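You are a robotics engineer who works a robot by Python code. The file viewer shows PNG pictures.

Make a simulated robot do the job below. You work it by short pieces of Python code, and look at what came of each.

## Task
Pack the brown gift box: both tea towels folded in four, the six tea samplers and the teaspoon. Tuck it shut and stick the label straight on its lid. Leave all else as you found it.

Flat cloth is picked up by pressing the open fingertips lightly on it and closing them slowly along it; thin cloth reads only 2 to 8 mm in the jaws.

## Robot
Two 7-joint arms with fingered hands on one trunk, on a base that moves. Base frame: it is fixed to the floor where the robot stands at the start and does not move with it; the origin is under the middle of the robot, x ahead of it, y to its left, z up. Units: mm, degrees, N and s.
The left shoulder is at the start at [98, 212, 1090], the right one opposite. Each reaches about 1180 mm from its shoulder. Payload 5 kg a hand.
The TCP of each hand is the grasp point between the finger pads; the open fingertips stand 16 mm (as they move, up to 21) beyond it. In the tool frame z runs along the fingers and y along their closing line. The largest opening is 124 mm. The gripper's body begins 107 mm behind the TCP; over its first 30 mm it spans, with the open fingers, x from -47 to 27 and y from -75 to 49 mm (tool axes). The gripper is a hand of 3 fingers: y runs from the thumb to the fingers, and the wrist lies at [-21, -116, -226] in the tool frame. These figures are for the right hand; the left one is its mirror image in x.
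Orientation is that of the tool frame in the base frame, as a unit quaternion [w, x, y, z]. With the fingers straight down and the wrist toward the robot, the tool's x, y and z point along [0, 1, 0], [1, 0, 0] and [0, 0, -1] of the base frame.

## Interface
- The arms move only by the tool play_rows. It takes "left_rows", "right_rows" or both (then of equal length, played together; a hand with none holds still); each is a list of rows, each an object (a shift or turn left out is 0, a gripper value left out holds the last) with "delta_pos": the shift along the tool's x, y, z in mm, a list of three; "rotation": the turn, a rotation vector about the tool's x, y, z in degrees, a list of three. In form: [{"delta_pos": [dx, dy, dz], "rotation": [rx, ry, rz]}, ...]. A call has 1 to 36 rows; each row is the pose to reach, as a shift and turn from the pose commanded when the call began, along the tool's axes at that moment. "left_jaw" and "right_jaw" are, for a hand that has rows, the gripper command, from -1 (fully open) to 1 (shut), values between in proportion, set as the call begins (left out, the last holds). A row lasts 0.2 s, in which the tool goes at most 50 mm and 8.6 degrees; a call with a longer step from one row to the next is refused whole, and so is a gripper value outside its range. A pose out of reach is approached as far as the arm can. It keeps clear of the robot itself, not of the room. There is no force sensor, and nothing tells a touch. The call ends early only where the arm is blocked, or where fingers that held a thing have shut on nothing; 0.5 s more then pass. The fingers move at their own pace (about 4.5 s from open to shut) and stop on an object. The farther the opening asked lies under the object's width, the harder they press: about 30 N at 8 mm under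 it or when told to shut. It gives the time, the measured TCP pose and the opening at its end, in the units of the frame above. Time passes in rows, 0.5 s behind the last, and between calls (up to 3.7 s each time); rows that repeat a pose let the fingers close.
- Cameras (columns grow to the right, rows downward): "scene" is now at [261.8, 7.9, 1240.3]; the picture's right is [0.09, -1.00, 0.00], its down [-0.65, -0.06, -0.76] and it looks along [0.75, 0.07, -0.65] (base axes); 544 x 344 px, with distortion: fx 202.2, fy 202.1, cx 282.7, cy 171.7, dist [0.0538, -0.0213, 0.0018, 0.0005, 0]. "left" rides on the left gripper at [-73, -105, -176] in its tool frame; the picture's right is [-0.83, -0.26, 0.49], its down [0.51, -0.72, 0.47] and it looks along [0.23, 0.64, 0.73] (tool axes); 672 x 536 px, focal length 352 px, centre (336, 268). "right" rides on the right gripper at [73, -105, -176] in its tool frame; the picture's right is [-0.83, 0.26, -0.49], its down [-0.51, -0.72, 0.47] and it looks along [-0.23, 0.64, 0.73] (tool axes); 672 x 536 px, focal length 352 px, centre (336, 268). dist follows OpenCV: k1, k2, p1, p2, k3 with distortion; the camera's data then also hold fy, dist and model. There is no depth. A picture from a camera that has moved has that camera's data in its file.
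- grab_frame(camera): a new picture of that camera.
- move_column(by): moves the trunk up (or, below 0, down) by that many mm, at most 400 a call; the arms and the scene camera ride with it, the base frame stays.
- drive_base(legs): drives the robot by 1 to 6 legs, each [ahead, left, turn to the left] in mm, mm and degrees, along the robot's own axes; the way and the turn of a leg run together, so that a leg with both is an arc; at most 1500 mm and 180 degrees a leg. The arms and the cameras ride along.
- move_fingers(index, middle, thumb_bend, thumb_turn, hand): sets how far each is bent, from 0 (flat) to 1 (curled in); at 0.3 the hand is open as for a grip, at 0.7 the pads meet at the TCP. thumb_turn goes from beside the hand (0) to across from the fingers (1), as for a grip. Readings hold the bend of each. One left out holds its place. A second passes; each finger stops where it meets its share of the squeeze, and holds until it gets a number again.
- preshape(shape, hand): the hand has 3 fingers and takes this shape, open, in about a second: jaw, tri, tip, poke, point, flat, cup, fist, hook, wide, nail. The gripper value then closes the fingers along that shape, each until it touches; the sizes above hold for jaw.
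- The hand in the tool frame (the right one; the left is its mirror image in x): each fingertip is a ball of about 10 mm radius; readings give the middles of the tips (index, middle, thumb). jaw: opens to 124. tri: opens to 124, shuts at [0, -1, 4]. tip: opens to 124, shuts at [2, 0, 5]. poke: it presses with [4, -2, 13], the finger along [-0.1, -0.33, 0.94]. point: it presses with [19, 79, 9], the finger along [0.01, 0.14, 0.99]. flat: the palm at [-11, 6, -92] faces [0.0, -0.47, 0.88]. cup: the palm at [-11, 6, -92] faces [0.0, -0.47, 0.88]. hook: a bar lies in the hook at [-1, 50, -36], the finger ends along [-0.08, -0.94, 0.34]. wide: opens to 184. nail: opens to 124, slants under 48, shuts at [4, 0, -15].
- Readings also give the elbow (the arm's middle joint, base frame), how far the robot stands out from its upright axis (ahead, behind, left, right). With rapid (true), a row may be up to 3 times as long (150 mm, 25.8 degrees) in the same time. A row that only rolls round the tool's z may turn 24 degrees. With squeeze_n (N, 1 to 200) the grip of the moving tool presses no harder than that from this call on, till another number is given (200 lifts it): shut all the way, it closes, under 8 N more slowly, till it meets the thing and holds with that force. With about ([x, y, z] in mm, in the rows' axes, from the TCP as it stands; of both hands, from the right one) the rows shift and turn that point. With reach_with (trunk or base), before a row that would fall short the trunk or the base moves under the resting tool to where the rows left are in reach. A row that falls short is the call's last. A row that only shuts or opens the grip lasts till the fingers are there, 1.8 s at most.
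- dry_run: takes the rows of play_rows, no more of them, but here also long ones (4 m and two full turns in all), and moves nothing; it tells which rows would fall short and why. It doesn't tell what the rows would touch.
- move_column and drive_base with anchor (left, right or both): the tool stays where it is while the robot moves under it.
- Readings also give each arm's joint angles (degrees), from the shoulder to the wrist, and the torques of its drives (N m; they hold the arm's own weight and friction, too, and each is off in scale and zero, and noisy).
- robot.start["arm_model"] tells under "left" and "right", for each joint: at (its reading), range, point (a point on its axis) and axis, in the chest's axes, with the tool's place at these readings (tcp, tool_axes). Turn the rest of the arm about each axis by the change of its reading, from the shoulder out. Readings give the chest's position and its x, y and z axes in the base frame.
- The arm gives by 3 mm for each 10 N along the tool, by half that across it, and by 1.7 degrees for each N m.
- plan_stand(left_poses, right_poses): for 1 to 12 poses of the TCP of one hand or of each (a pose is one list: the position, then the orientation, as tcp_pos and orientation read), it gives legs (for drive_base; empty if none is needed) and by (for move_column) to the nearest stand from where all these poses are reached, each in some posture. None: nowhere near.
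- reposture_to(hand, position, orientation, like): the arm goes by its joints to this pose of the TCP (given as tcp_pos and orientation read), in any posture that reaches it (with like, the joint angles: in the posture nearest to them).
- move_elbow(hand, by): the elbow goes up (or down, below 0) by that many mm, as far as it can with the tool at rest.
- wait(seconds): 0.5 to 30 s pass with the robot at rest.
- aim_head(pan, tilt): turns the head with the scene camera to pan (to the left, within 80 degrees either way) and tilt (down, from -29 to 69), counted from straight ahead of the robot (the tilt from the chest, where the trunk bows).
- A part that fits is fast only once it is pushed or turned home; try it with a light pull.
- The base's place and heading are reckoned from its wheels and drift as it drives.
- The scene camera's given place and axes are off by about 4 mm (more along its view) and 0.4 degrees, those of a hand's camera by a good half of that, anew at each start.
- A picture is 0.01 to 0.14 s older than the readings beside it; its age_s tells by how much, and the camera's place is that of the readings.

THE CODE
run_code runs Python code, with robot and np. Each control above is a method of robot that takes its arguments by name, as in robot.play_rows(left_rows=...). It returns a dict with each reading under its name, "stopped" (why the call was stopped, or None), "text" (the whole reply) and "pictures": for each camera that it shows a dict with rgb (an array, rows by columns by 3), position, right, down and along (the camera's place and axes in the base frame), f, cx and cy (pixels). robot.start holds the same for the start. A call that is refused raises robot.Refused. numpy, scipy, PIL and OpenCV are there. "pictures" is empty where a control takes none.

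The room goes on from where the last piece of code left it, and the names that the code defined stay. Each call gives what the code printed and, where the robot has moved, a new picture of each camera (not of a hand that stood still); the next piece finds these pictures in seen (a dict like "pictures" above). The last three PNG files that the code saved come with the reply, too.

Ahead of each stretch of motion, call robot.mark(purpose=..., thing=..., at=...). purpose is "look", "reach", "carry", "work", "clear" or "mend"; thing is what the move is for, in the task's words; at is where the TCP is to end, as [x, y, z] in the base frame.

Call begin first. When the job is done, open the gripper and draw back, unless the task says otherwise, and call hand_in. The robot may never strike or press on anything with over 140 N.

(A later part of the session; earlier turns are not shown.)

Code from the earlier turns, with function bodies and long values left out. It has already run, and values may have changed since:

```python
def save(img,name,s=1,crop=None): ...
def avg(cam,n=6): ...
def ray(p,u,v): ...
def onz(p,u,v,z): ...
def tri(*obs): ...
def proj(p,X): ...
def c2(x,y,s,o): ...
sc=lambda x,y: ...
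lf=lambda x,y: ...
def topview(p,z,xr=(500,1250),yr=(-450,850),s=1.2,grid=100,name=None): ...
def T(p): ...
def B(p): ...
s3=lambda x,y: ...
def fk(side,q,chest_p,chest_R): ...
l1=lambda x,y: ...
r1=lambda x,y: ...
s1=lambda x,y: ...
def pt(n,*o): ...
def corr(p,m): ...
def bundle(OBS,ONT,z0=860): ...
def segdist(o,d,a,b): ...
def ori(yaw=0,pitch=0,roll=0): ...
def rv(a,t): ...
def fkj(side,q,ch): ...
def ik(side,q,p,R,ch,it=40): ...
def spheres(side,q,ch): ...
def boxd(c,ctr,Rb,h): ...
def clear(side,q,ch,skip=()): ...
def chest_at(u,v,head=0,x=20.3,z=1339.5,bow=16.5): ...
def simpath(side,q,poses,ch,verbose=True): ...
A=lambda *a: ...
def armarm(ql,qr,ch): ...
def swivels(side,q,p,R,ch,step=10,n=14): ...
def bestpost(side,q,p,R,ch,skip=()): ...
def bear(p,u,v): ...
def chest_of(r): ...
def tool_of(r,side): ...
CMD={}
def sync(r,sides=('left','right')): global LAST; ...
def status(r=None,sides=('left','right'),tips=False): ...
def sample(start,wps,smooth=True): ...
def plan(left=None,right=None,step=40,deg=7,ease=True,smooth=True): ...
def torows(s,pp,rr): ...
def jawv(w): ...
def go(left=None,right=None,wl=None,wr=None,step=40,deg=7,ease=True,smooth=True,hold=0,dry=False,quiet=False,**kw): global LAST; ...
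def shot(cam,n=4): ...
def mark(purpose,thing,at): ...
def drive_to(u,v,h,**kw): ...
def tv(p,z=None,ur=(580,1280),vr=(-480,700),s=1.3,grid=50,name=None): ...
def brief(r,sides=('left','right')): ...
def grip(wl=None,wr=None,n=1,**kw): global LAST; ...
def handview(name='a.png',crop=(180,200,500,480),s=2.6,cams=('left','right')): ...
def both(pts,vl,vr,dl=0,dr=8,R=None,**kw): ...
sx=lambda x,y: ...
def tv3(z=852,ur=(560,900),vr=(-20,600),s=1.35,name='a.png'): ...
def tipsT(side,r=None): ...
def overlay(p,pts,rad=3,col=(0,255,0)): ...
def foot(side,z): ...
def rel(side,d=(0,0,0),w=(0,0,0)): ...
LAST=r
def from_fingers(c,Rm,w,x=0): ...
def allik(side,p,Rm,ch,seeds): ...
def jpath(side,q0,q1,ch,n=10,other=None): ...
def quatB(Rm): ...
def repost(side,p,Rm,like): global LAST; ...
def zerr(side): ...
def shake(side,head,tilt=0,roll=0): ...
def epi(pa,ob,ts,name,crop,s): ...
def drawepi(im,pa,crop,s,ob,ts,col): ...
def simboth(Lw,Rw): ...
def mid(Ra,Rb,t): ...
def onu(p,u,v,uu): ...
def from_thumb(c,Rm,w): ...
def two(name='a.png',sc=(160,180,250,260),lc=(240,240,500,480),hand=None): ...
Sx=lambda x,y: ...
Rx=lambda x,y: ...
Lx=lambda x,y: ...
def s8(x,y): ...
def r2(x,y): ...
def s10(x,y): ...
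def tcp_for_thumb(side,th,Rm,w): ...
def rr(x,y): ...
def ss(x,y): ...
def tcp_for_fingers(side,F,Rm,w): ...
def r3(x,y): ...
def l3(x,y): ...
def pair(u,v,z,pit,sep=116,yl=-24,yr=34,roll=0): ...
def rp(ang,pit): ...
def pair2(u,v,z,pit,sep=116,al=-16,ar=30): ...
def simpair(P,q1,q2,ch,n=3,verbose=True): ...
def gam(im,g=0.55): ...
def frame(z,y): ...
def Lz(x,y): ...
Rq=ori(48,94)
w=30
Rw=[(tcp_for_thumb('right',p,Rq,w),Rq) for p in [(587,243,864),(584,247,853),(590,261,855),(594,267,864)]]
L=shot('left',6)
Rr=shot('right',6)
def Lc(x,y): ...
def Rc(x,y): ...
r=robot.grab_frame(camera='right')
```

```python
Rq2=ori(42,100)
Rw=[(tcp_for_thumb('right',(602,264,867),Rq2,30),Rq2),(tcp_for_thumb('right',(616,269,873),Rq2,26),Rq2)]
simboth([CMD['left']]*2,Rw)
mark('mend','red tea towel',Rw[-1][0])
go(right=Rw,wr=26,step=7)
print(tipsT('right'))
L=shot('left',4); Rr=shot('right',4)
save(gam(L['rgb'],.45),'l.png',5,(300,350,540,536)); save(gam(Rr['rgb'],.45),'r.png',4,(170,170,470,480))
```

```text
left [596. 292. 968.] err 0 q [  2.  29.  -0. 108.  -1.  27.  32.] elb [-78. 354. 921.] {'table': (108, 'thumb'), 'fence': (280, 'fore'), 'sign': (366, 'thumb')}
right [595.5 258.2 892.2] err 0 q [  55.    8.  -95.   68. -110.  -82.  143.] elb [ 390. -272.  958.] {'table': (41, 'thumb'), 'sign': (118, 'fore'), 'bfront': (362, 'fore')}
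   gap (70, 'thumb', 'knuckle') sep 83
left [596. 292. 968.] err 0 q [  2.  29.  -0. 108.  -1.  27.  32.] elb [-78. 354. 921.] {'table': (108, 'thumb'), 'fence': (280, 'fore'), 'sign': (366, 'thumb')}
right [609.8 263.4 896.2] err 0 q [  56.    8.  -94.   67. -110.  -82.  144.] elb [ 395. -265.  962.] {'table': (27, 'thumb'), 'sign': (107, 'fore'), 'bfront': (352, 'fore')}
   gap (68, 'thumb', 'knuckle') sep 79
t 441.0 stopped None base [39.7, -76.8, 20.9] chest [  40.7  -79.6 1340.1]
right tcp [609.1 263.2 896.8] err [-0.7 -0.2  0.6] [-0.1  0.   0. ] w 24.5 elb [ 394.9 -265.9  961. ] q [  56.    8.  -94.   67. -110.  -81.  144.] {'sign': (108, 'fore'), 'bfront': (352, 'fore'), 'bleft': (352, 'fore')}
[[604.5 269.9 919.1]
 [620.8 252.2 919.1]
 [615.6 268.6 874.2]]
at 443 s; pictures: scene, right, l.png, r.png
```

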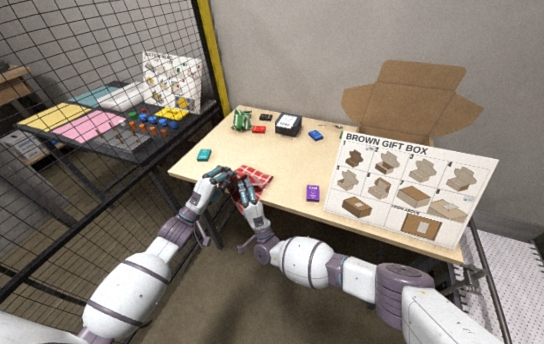

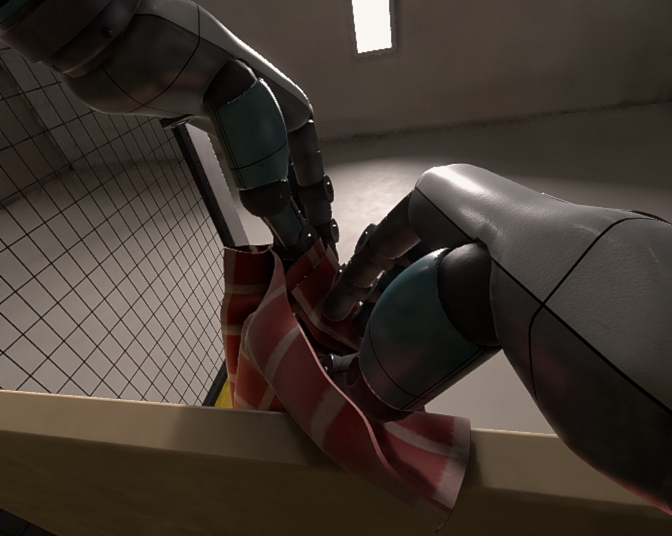

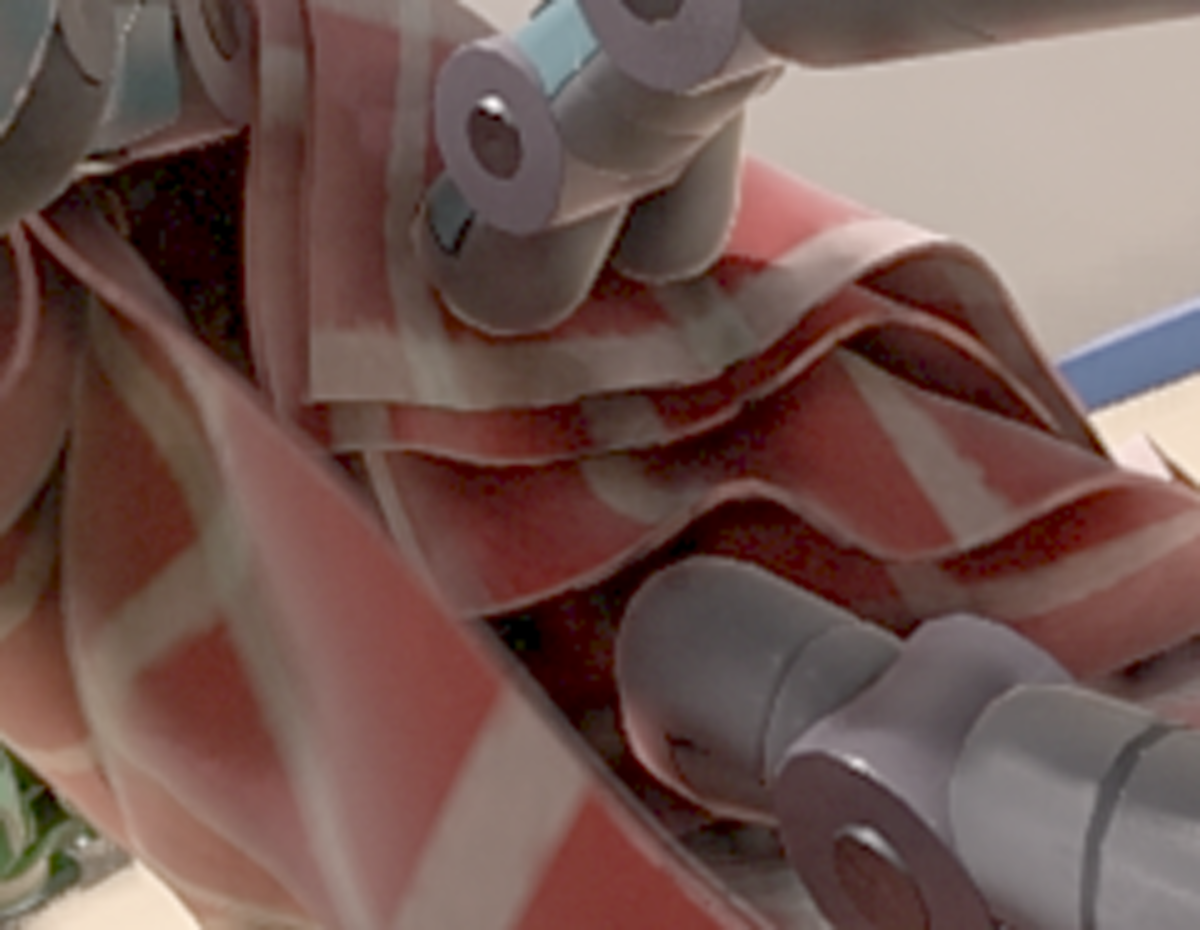

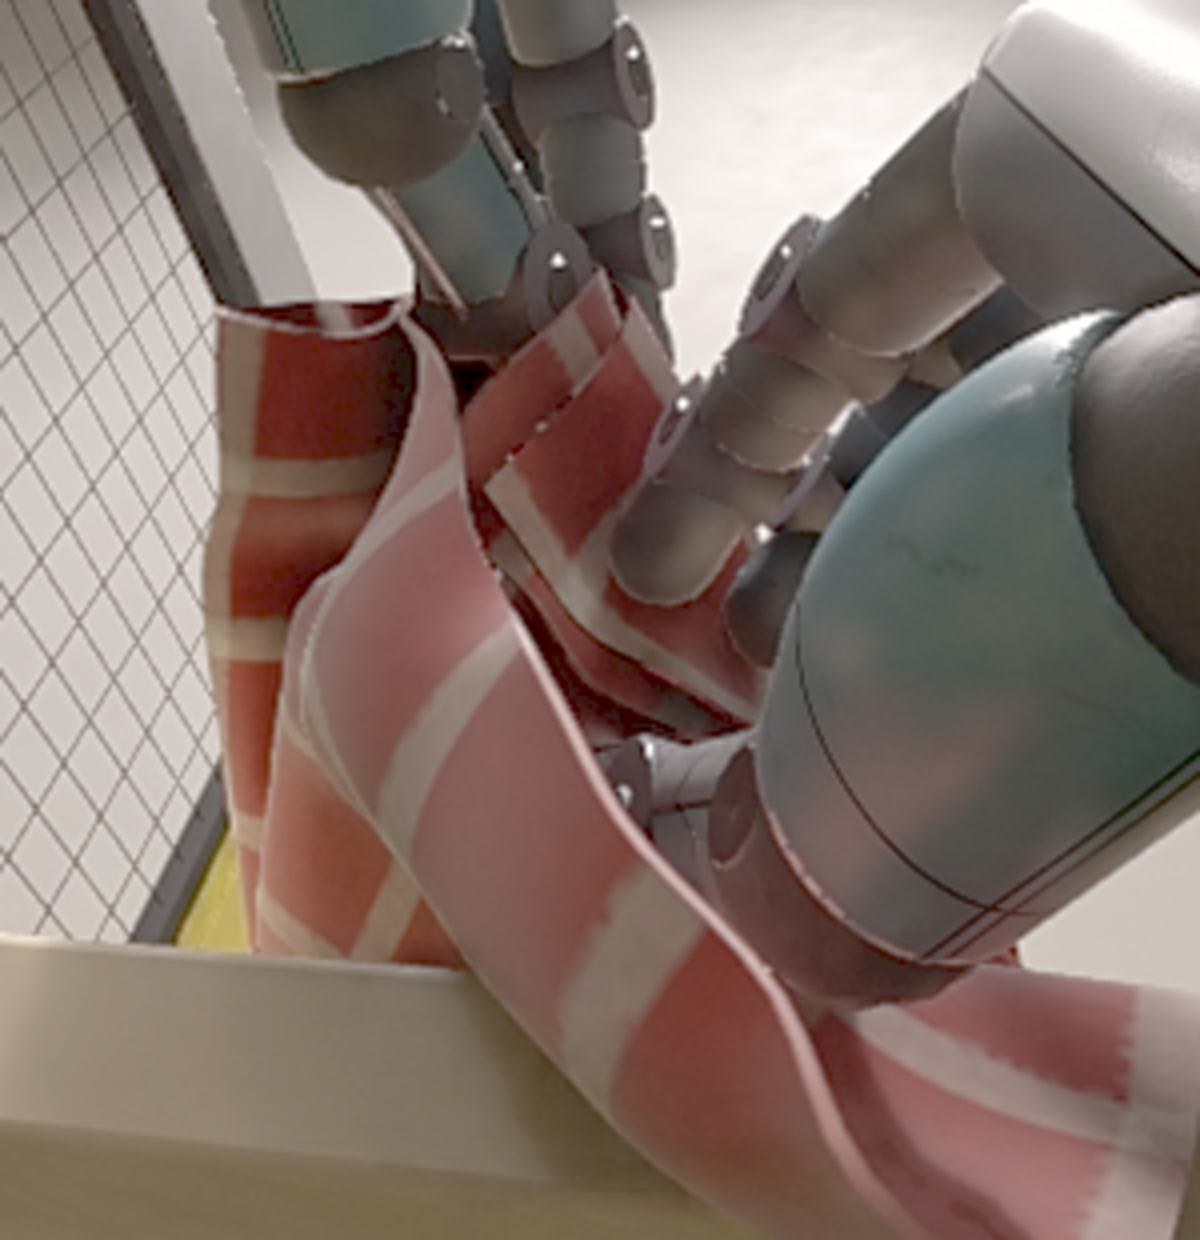

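```python
mark('mend','red tea towel',(613,266,890))
go(left=[(A(597,293,953),CMD['left'][1])],step=6,quiet=True)
go(right=[(tcp_for_thumb('right',(618,270,878),Rq2,2),Rq2)],wr=0,step=1.5,ease=False,hold=3)
print(tipsT('right'))
L=shot('left',4); Rr=shot('right',4)
save(gam(L['rgb'],.45),'l.png',5,(300,330,540,536)); save(gam(Rr['rgb'],.45),'r.png',4,(170,170,470,480))
```

```text
t 445.8 stopped None base [39.7, -76.8, 20.9] chest [  40.8  -79.5 1340.1]
right tcp [612.5 265.4 890.4] err [-0.8 -0.4  1. ] [-0.1 -0.1 -0.1] w 0.0 elb [ 394.2 -259.9  961. ] q [  56.    7.  -94.   65. -110.  -82.  145.] {'sign': (107, 'fore'), 'bfront': (352, 'fore'), 'bleft': (352, 'fore')}
[[609.4 274.9 896.1]
 [626.8 255.5 894.2]
 [617.2 267.3 881.5]]
at 447 s; pictures: scene, right, left, l.png, r.png
```

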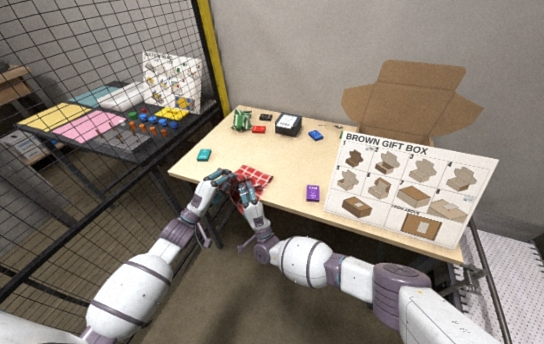

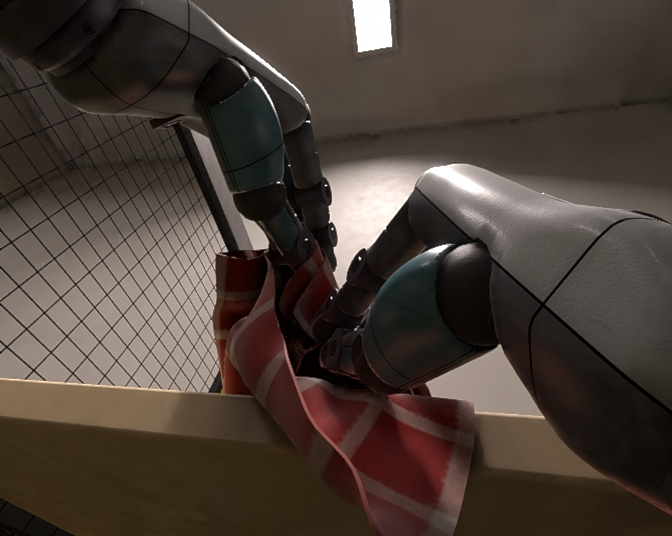

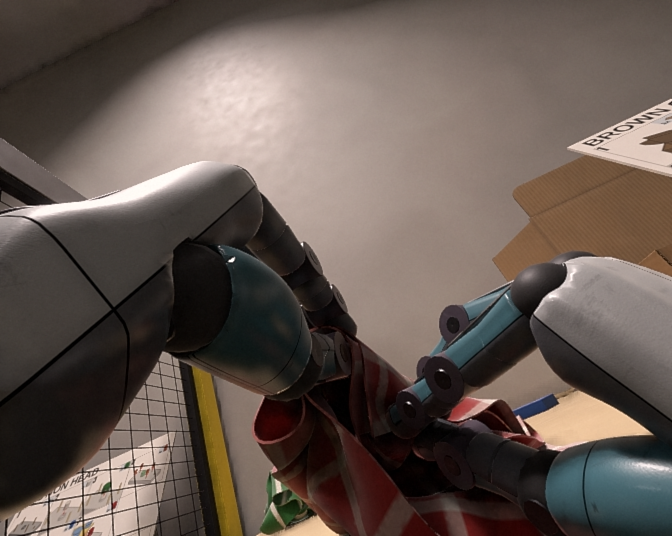

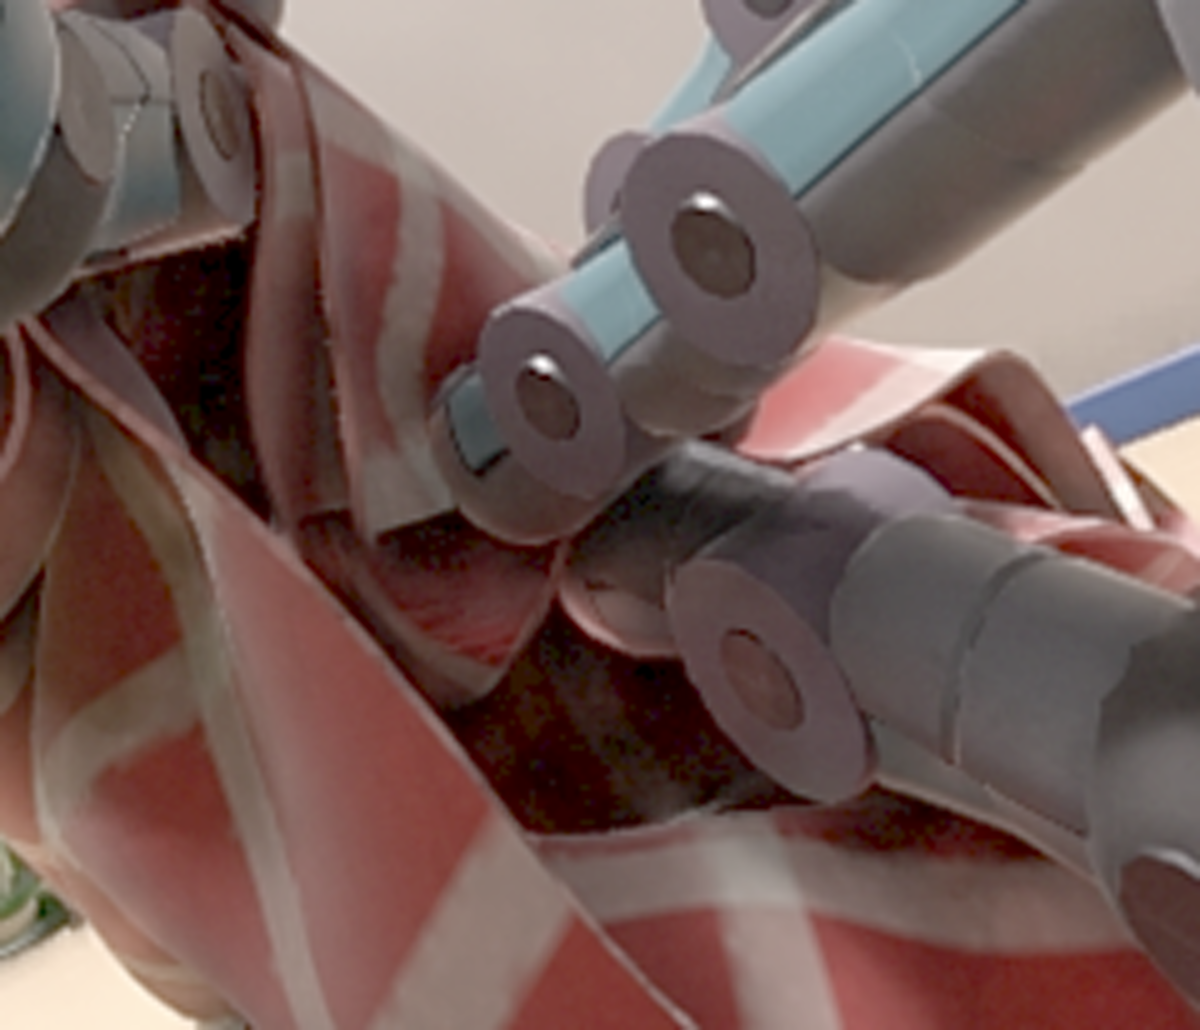

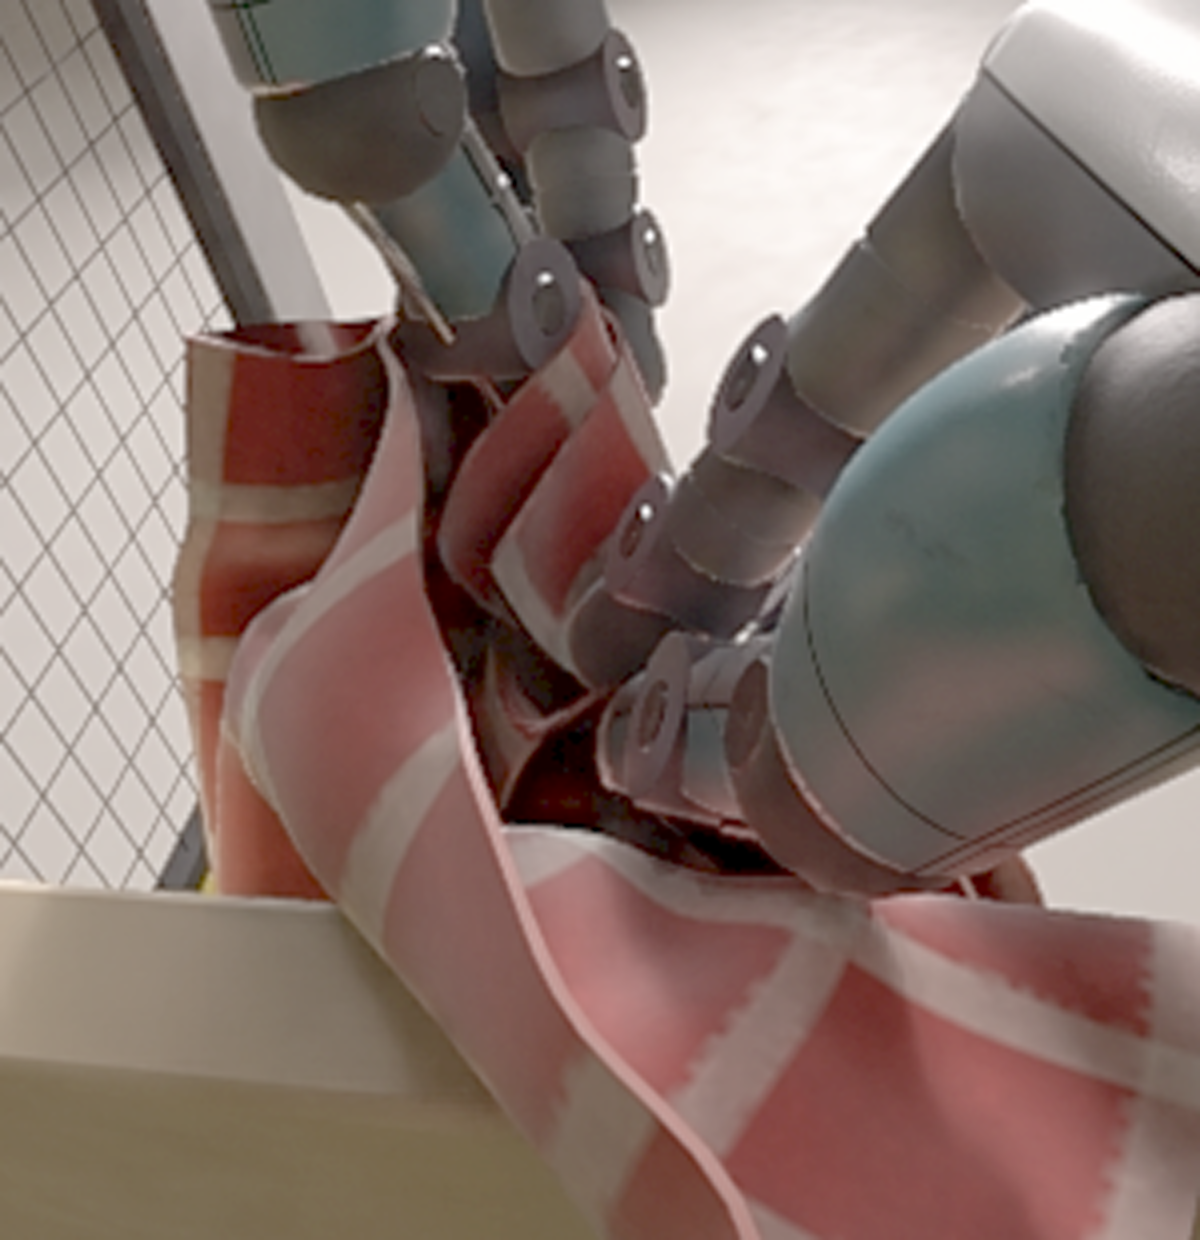

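```python
Lw=[(A(588,285,925),ori(-14,80)),(A(575,272,905),ori(-14,82))]
Rw=[(A(604,240,888),ori(46,96)),(A(596,210,884),ori(50,92))]
simboth(Lw,Rw)
mark('mend','red tea towel',Rw[-1][0])
go(left=Lw,right=Rw,step=9)
L=shot('left',4); Rr=shot('right',4); S=shot('scene',5)
a=tv(S,865,(520,860),(100,420),3,50,'a.png')
save(gam(L['rgb'],.45),'l.png',3.2,(200,250,600,536)); save(gam(Rr['rgb'],.45),'r.png',3.5,(100,200,470,520))
```

```text
left [588. 285. 925.] err 0 q [  2.  26.  -1. 103.  -2.  34.  30.] elb [-80. 329. 910.] {'table': (91, 'thumb'), 'fence': (295, 'fore'), 'sign': (355, 'thumb')}
right [604. 240. 888.] err 0 q [  56.   13.  -96.   73. -109.  -77.  146.] elb [ 404. -306.  969.] {'table': (32, 'thumb'), 'sign': (104, 'fore'), 'bfront': (347, 'fore')}
   gap (83, 'cam', 'cam') sep 60
left [575. 272. 905.] err 0 q [  1.  24.  -2. 101.  -2.  39.  28.] elb [-86. 310. 903.] {'table': (97, 'thumb'), 'fence': (311, 'fore'), 'sign': (346, 'thumb')}
right [596. 210. 884.] err 0 q [  58.   19.  -98.   79. -108.  -73.  148.] elb [ 412. -353.  982.] {'table': (38, 'thumb'), 'sign': (100, 'fore'), 'bfront': (342, 'fore')}
   gap (93, 'cam', 'cam') sep 69
t 449.2 stopped None base [39.7, -76.8, 20.9] chest [  40.9  -79.5 1339.7]
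left tcp [574.7 271.8 905.4] err [-0.3 -0.2  0.4] [ 0.   0.1 -0.1] w 0.0 elb [-86.3 307.2 901. ] q [  1.  24.  -1. 101.  -3.  39.  29.] {'fence': (312, 'fore'), 'sign': (345, 'thumb'), 'disp': (493, 'knuckle')}
right tcp [594.4 210.  884.4] err [-1.6  0.   0.4] [0.2 0.2 0.1] w 0.0 elb [ 411.7 -354.1  980. ] q [  58.   19.  -97.   80. -108.  -73.  148.] {'sign': (102, 'fore'), 'bfront': (345, 'fore'), 'bleft': (345, 'fore')}
at 449 s; pictures: scene, right, left, a.png, l.png, r.png
```

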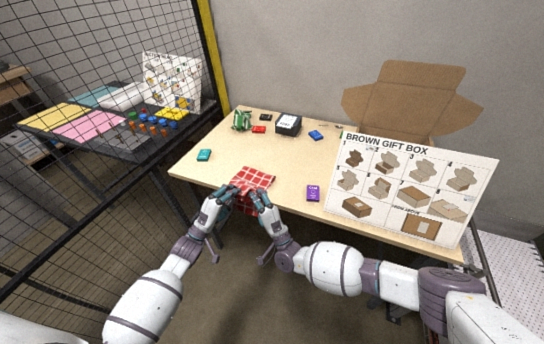

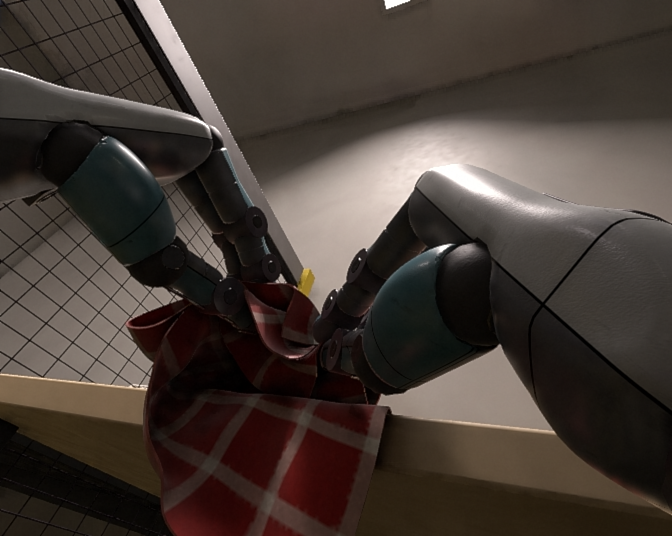

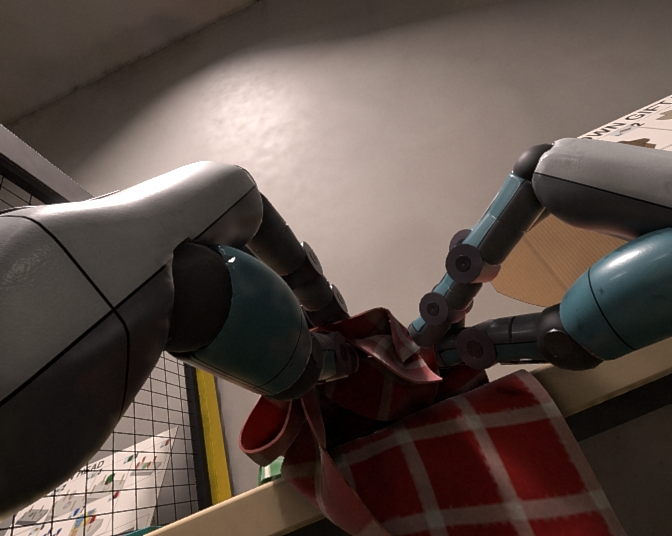

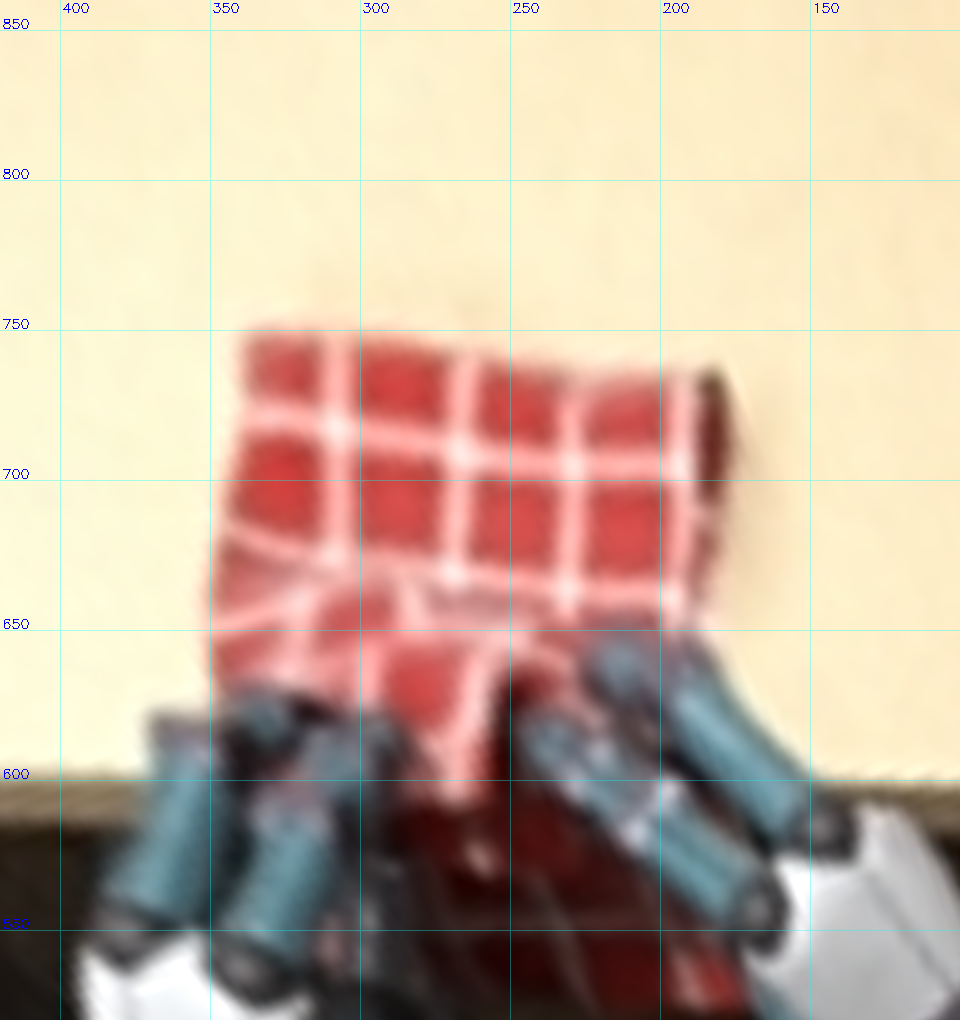

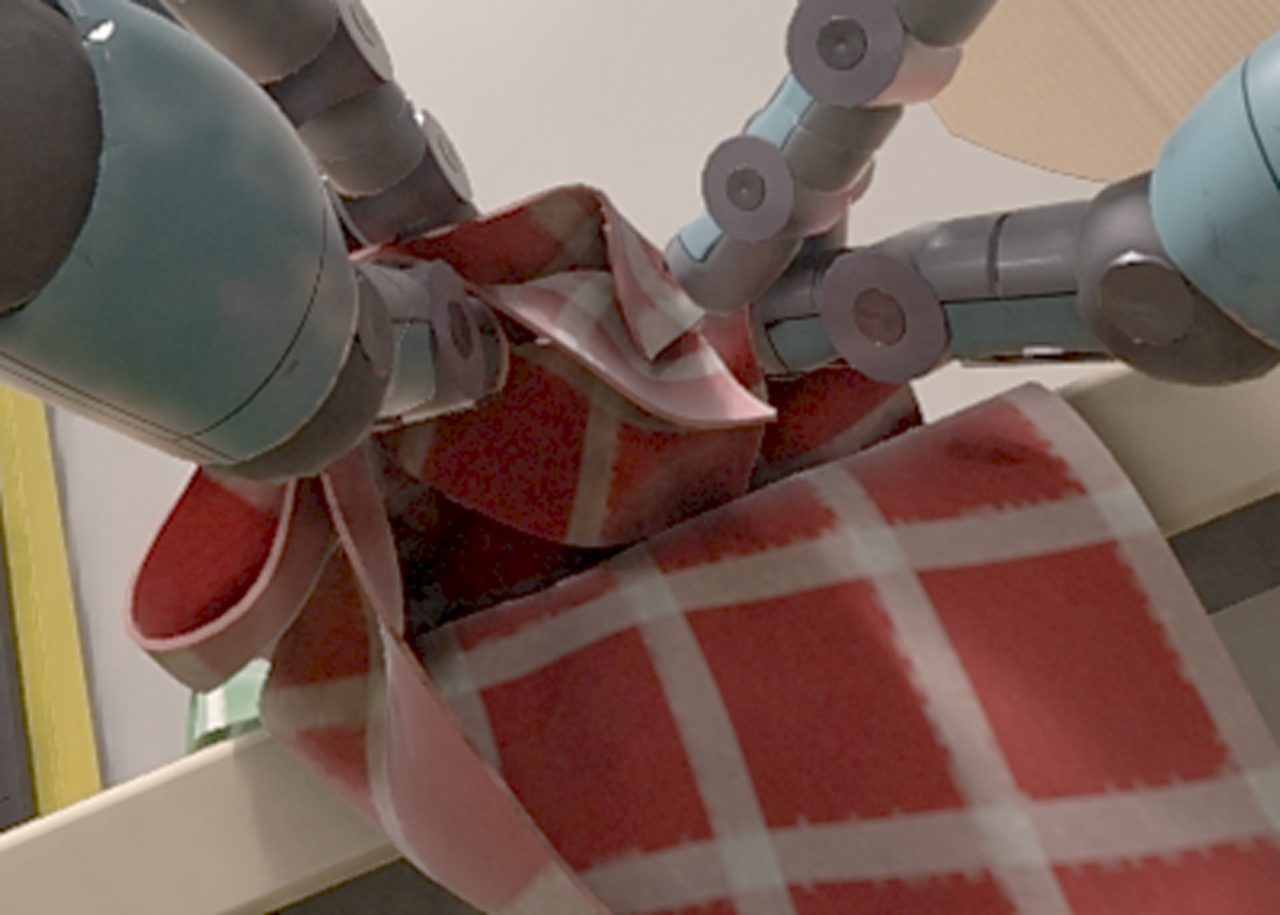

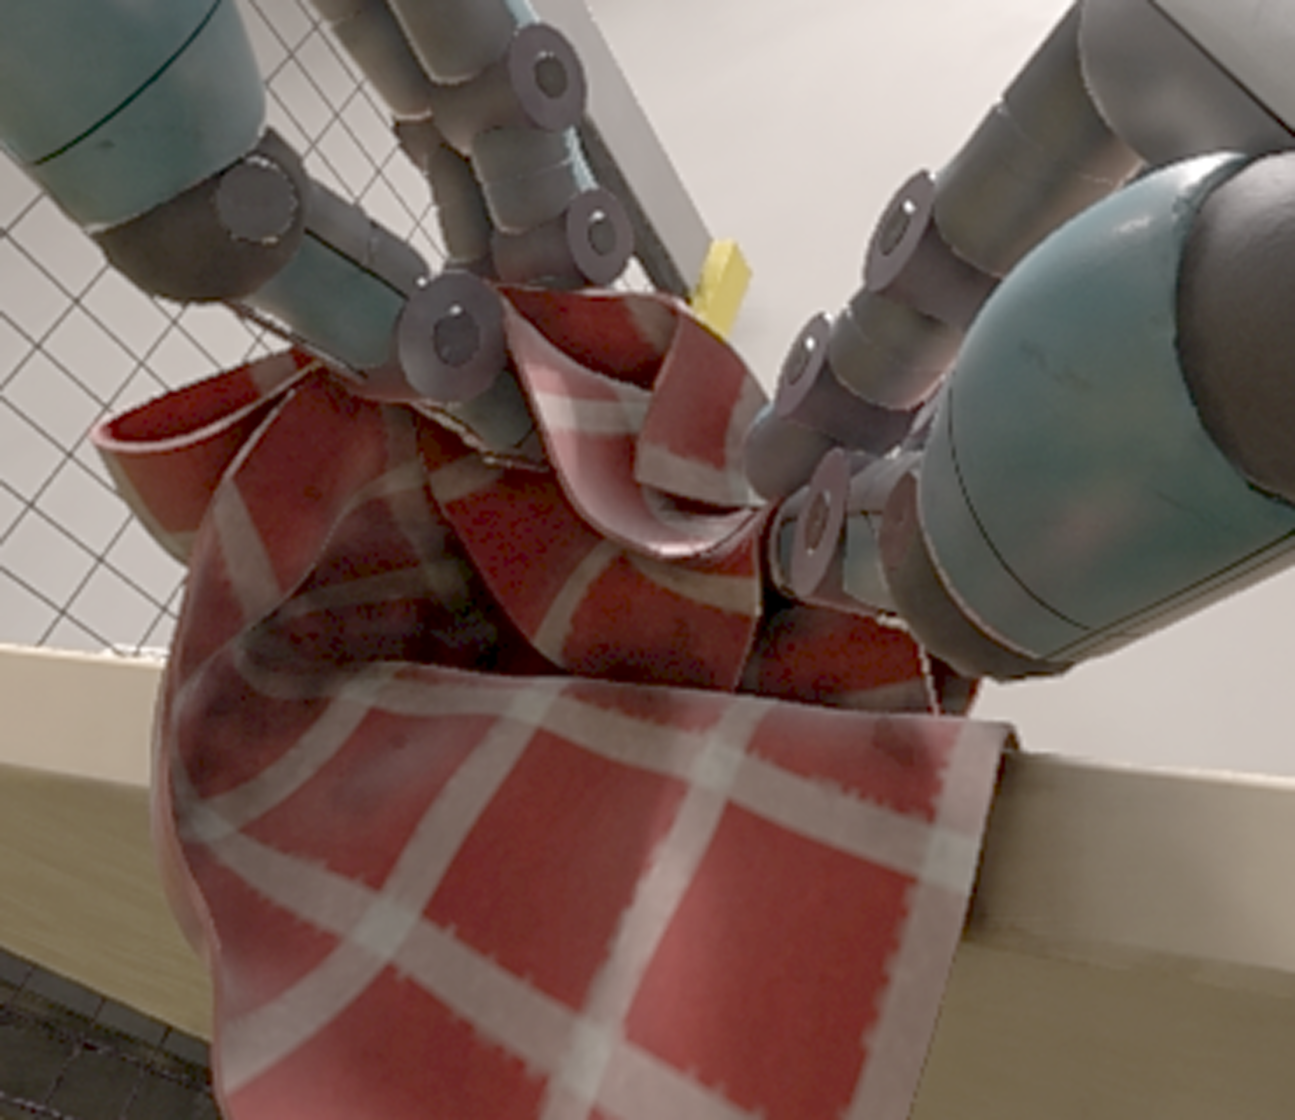

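```python
Lw=[(A(556,268,922),ori(-14,82))]
Rw=[(A(574,204,903),ori(52,90))]
mark('mend','red tea towel',Rw[-1][0])
go(left=Lw,right=Rw,step=9,quiet=True)
L=shot('left',2); save(gam(L['rgb'],.45),'l0.png',2.5,(200,250,600,536))
mark('clear','red tea towel',(505,285,890))
go(left=[(A(553,269,924),ori(-14,80))],wl=26,hold=4,quiet=True)
go(left=[(A(530,276,915),ori(-14,80)),(A(505,285,880),ori(-14,86))],step=14)
L=shot('left',4); Rr=shot('right',4); S=shot('scene',5)
a=tv(S,865,(520,860),(100,420),3,50,'a.png')
save(gam(L['rgb'],.45),'l.png',3.2,(250,250,650,536)); save(gam(Rr['rgb'],.45),'r.png',3.5,(100,220,470,536))
```

```text
t 453.8 stopped None base [39.7, -76.8, 20.9] chest [  41.1  -79.5 1339.7]
left tcp [505.  285.  880.7] err [-0.   0.   0.7] [-0.2 -0.1  0. ] w 27.4 elb [-133.6  291.5  910.1] q [-5. 22.  2. 99. -2. 50. 28.] {'fence': (310, 'fore'), 'sign': (383, 'knuckle'), 'disp': (565, 'knuckle')}
at 456 s; pictures: scene, right, left, a.png, l.png, r.png
```

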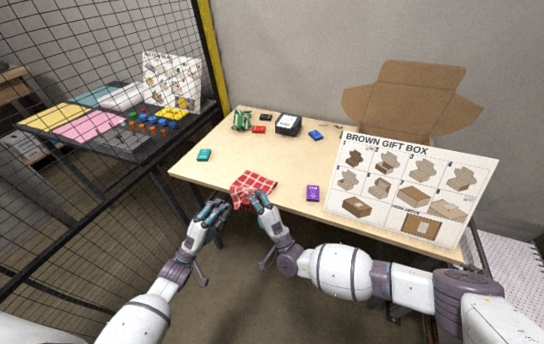

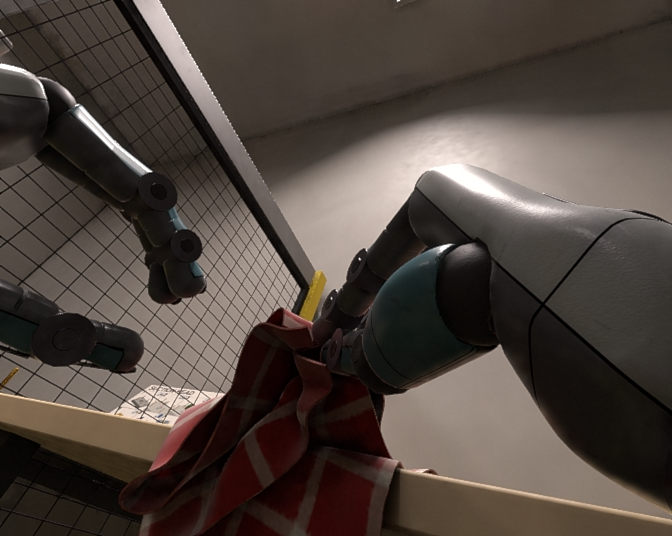

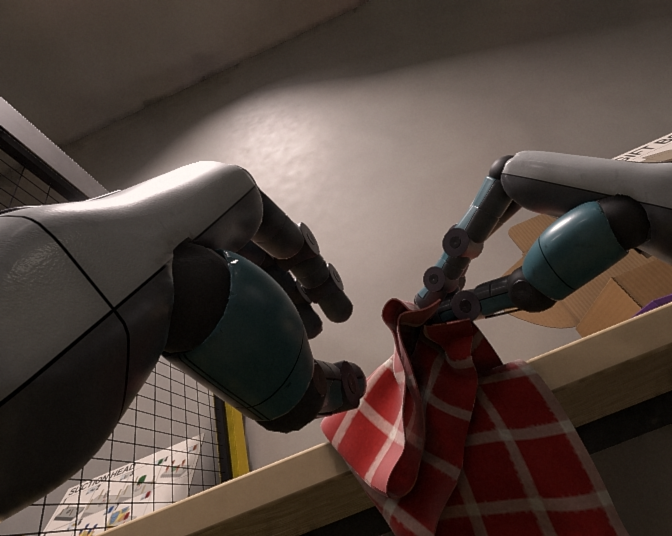

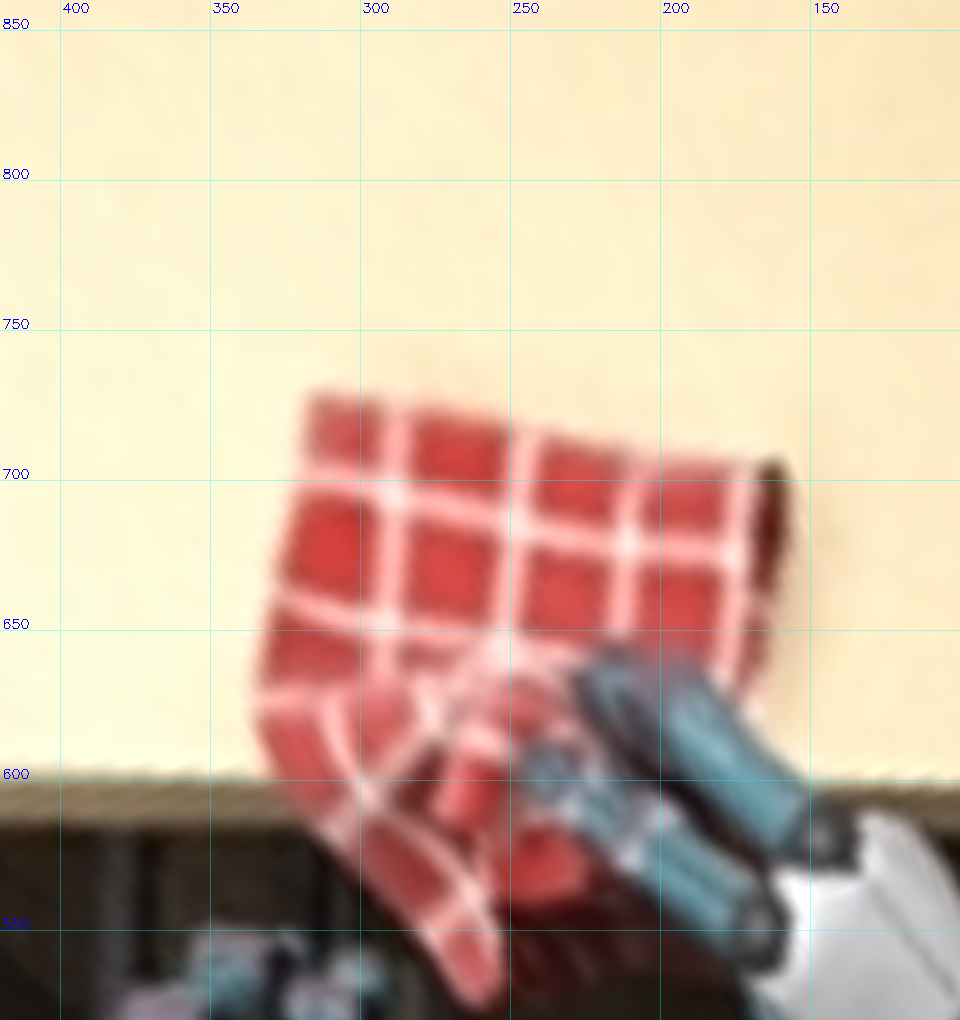

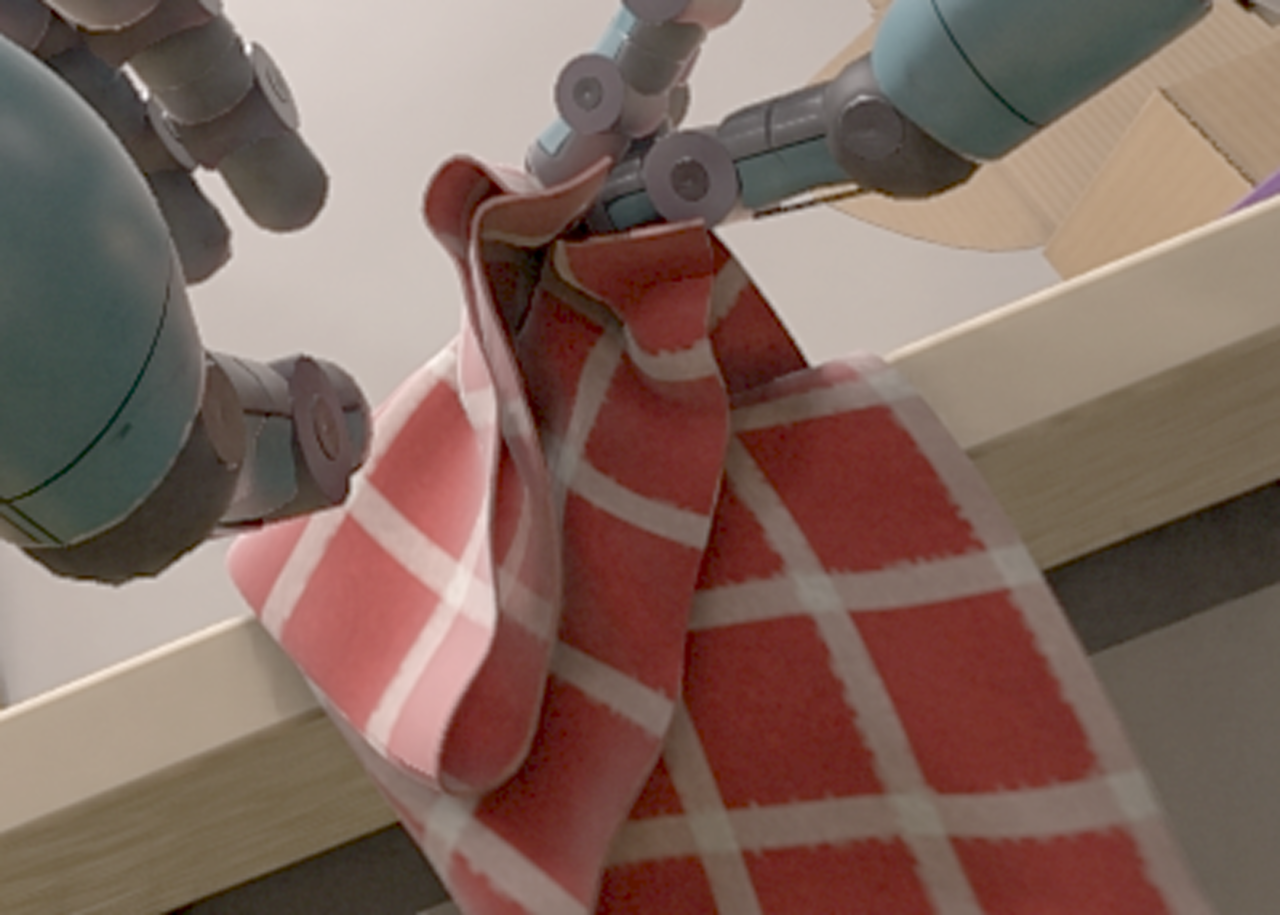

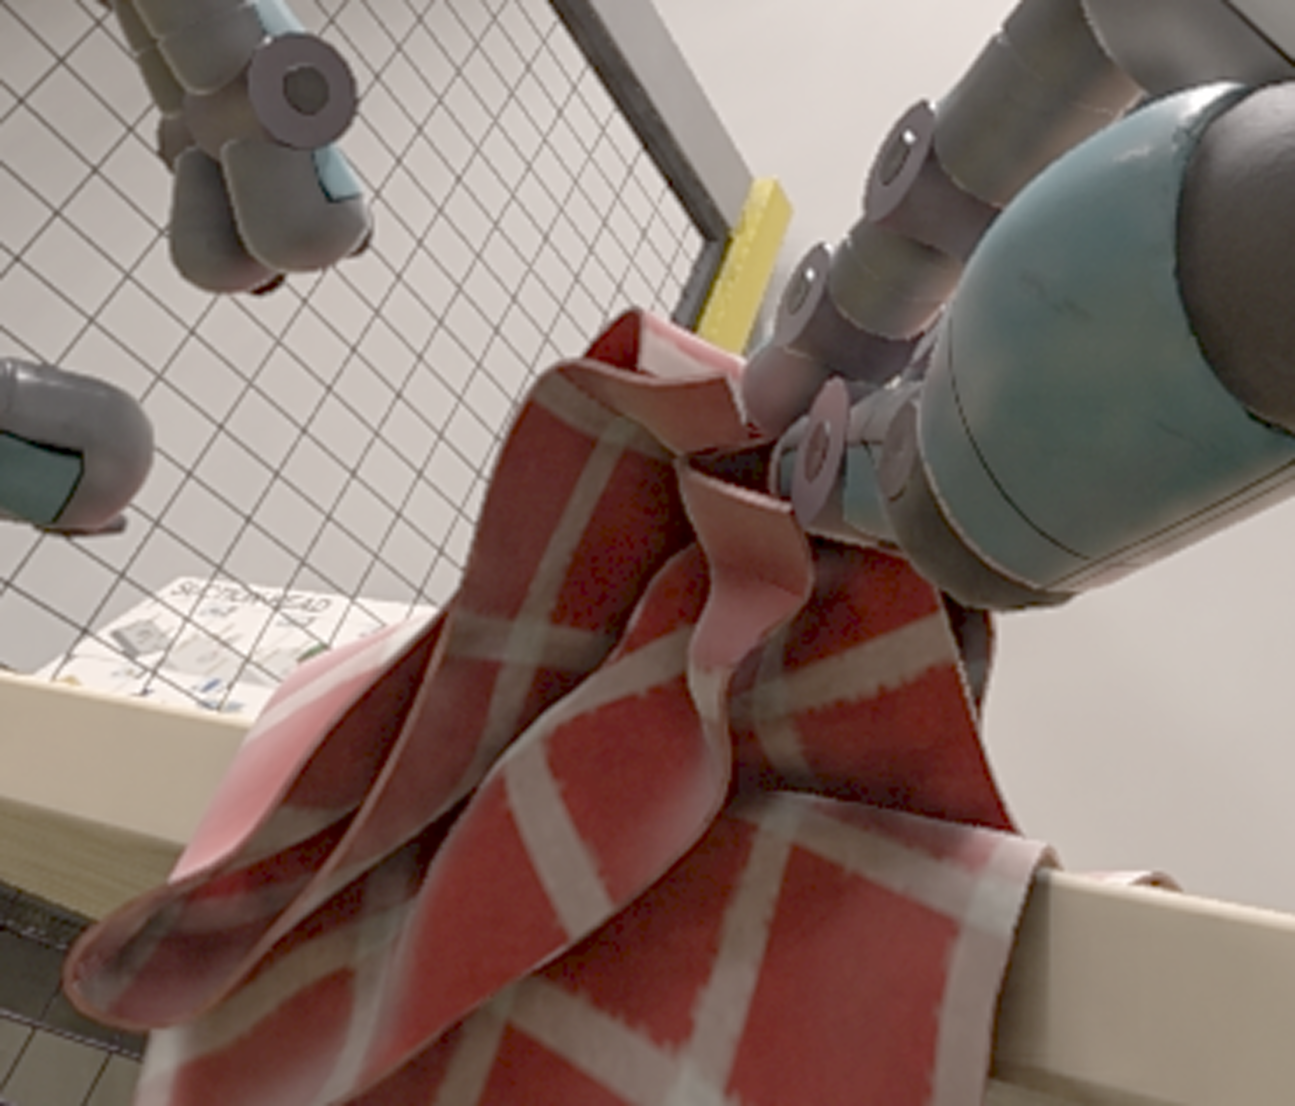

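```python
Rl=ori(-12,25)
tp=tcp_for_thumb('left',(688,292,869),Rl,4)
Lw=[(A(520,300,930),ori(-14,74)),(A(610,305,950),ori(-13,48)),(tp+[-4,0,28],Rl),(tp,Rl)]
simboth(Lw,[CMD['right']]*4); print(tp)
mark('mend','red tea towel',tp)
go(left=Lw,wl=4,step=30,deg=7.5)
print(tipsT('left'))
L=shot('left',3); save(L['rgb'],'l.png',1.6)
```

```text
left [520. 300. 930.] err 0 q [ -8.  30.   4. 112.  -1.  30.  33.] elb [-153.  351.  946.] {'table': (163, 'thumb'), 'fence': (275, 'fore'), 'sign': (398, 'knuckle')}
right [574. 204. 903.] err 0 q [  58.   22.  -98.   87. -107.  -70.  145.] elb [ 414. -380.  989.] {'table': (58, 'thumb'), 'sign': (109, 'fore'), 'bfront': (353, 'fore')}
   gap (146, 'knuckle', 'knuckle') sep 113
left [610. 305. 950.] err 0 q [  7.  52. -10. 118.   4.  -8.  43.] elb [ -51.  497. 1032.] {'table': (126, 'thumb'), 'fence': (143, 'elbow'), 'sign': (362, 'knuckle')}
right [574. 204. 903.] err 0 q [  58.   22.  -98.   87. -107.  -70.  145.] elb [ 414. -380.  989.] {'table': (58, 'thumb'), 'sign': (109, 'fore'), 'bfront': (353, 'fore')}
   gap (139, 'thumb', 'knuckle') sep 117
left [694.1 289.9 906.4] err 0 q [ 43.  58. -45. 109.  27. -30.  37.] elb [ 106.  545. 1102.] {'table': (89, 'thumb'), 'fence': (95, 'elbow'), 'sign': (314, 'knuckle')}
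right [574. 204. 903.] err 0 q [  58.   22.  -98.   87. -107.  -70.  145.] elb [ 414. -380.  989.] {'table': (58, 'thumb'), 'sign': (109, 'fore'), 'bfront': (353, 'fore')}
   gap (97, 'cam', 'knuckle') sep 148
left [698.1 289.9 878.4] err 0 q [ 42.  57. -45. 107.  25. -28.  37.] elb [ 107.  536. 1088.] {'table': (61, 'thumb'), 'fence': (104, 'elbow'), 'disp': (307, 'knuckle')}
right [574. 204. 903.] err 0 q [  58.   22.  -98.   87. -107.  -70.  145.] elb [ 414. -380.  989.] {'table': (58, 'thumb'), 'sign': (109, 'fore'), 'bfront': (353, 'fore')}
   gap (80, 'cam', 'knuckle') sep 153
[698.1 289.9 878.4]
t 458.2 stopped None base [39.6, -76.8, 20.9] chest [  40.8  -79.3 1339.7]
left tcp [697.4 289.8 878.6] err [-0.7 -0.1  0.2] [ 0.1 -0.4 -0.3] w 2.9 elb [  96.9  521.1 1060.9] q [ 37.  54. -38. 107.  29. -30.  29.] {'fence': (119, 'elbow'), 'disp': (308, 'knuckle'), 'sign': (313, 'knuckle')}
[[707.5 278.6 877.9]
 [712.6 301.6 879.3]
 [688.2 291.2 870.1]]
at 458 s; pictures: scene, left, l.png
```

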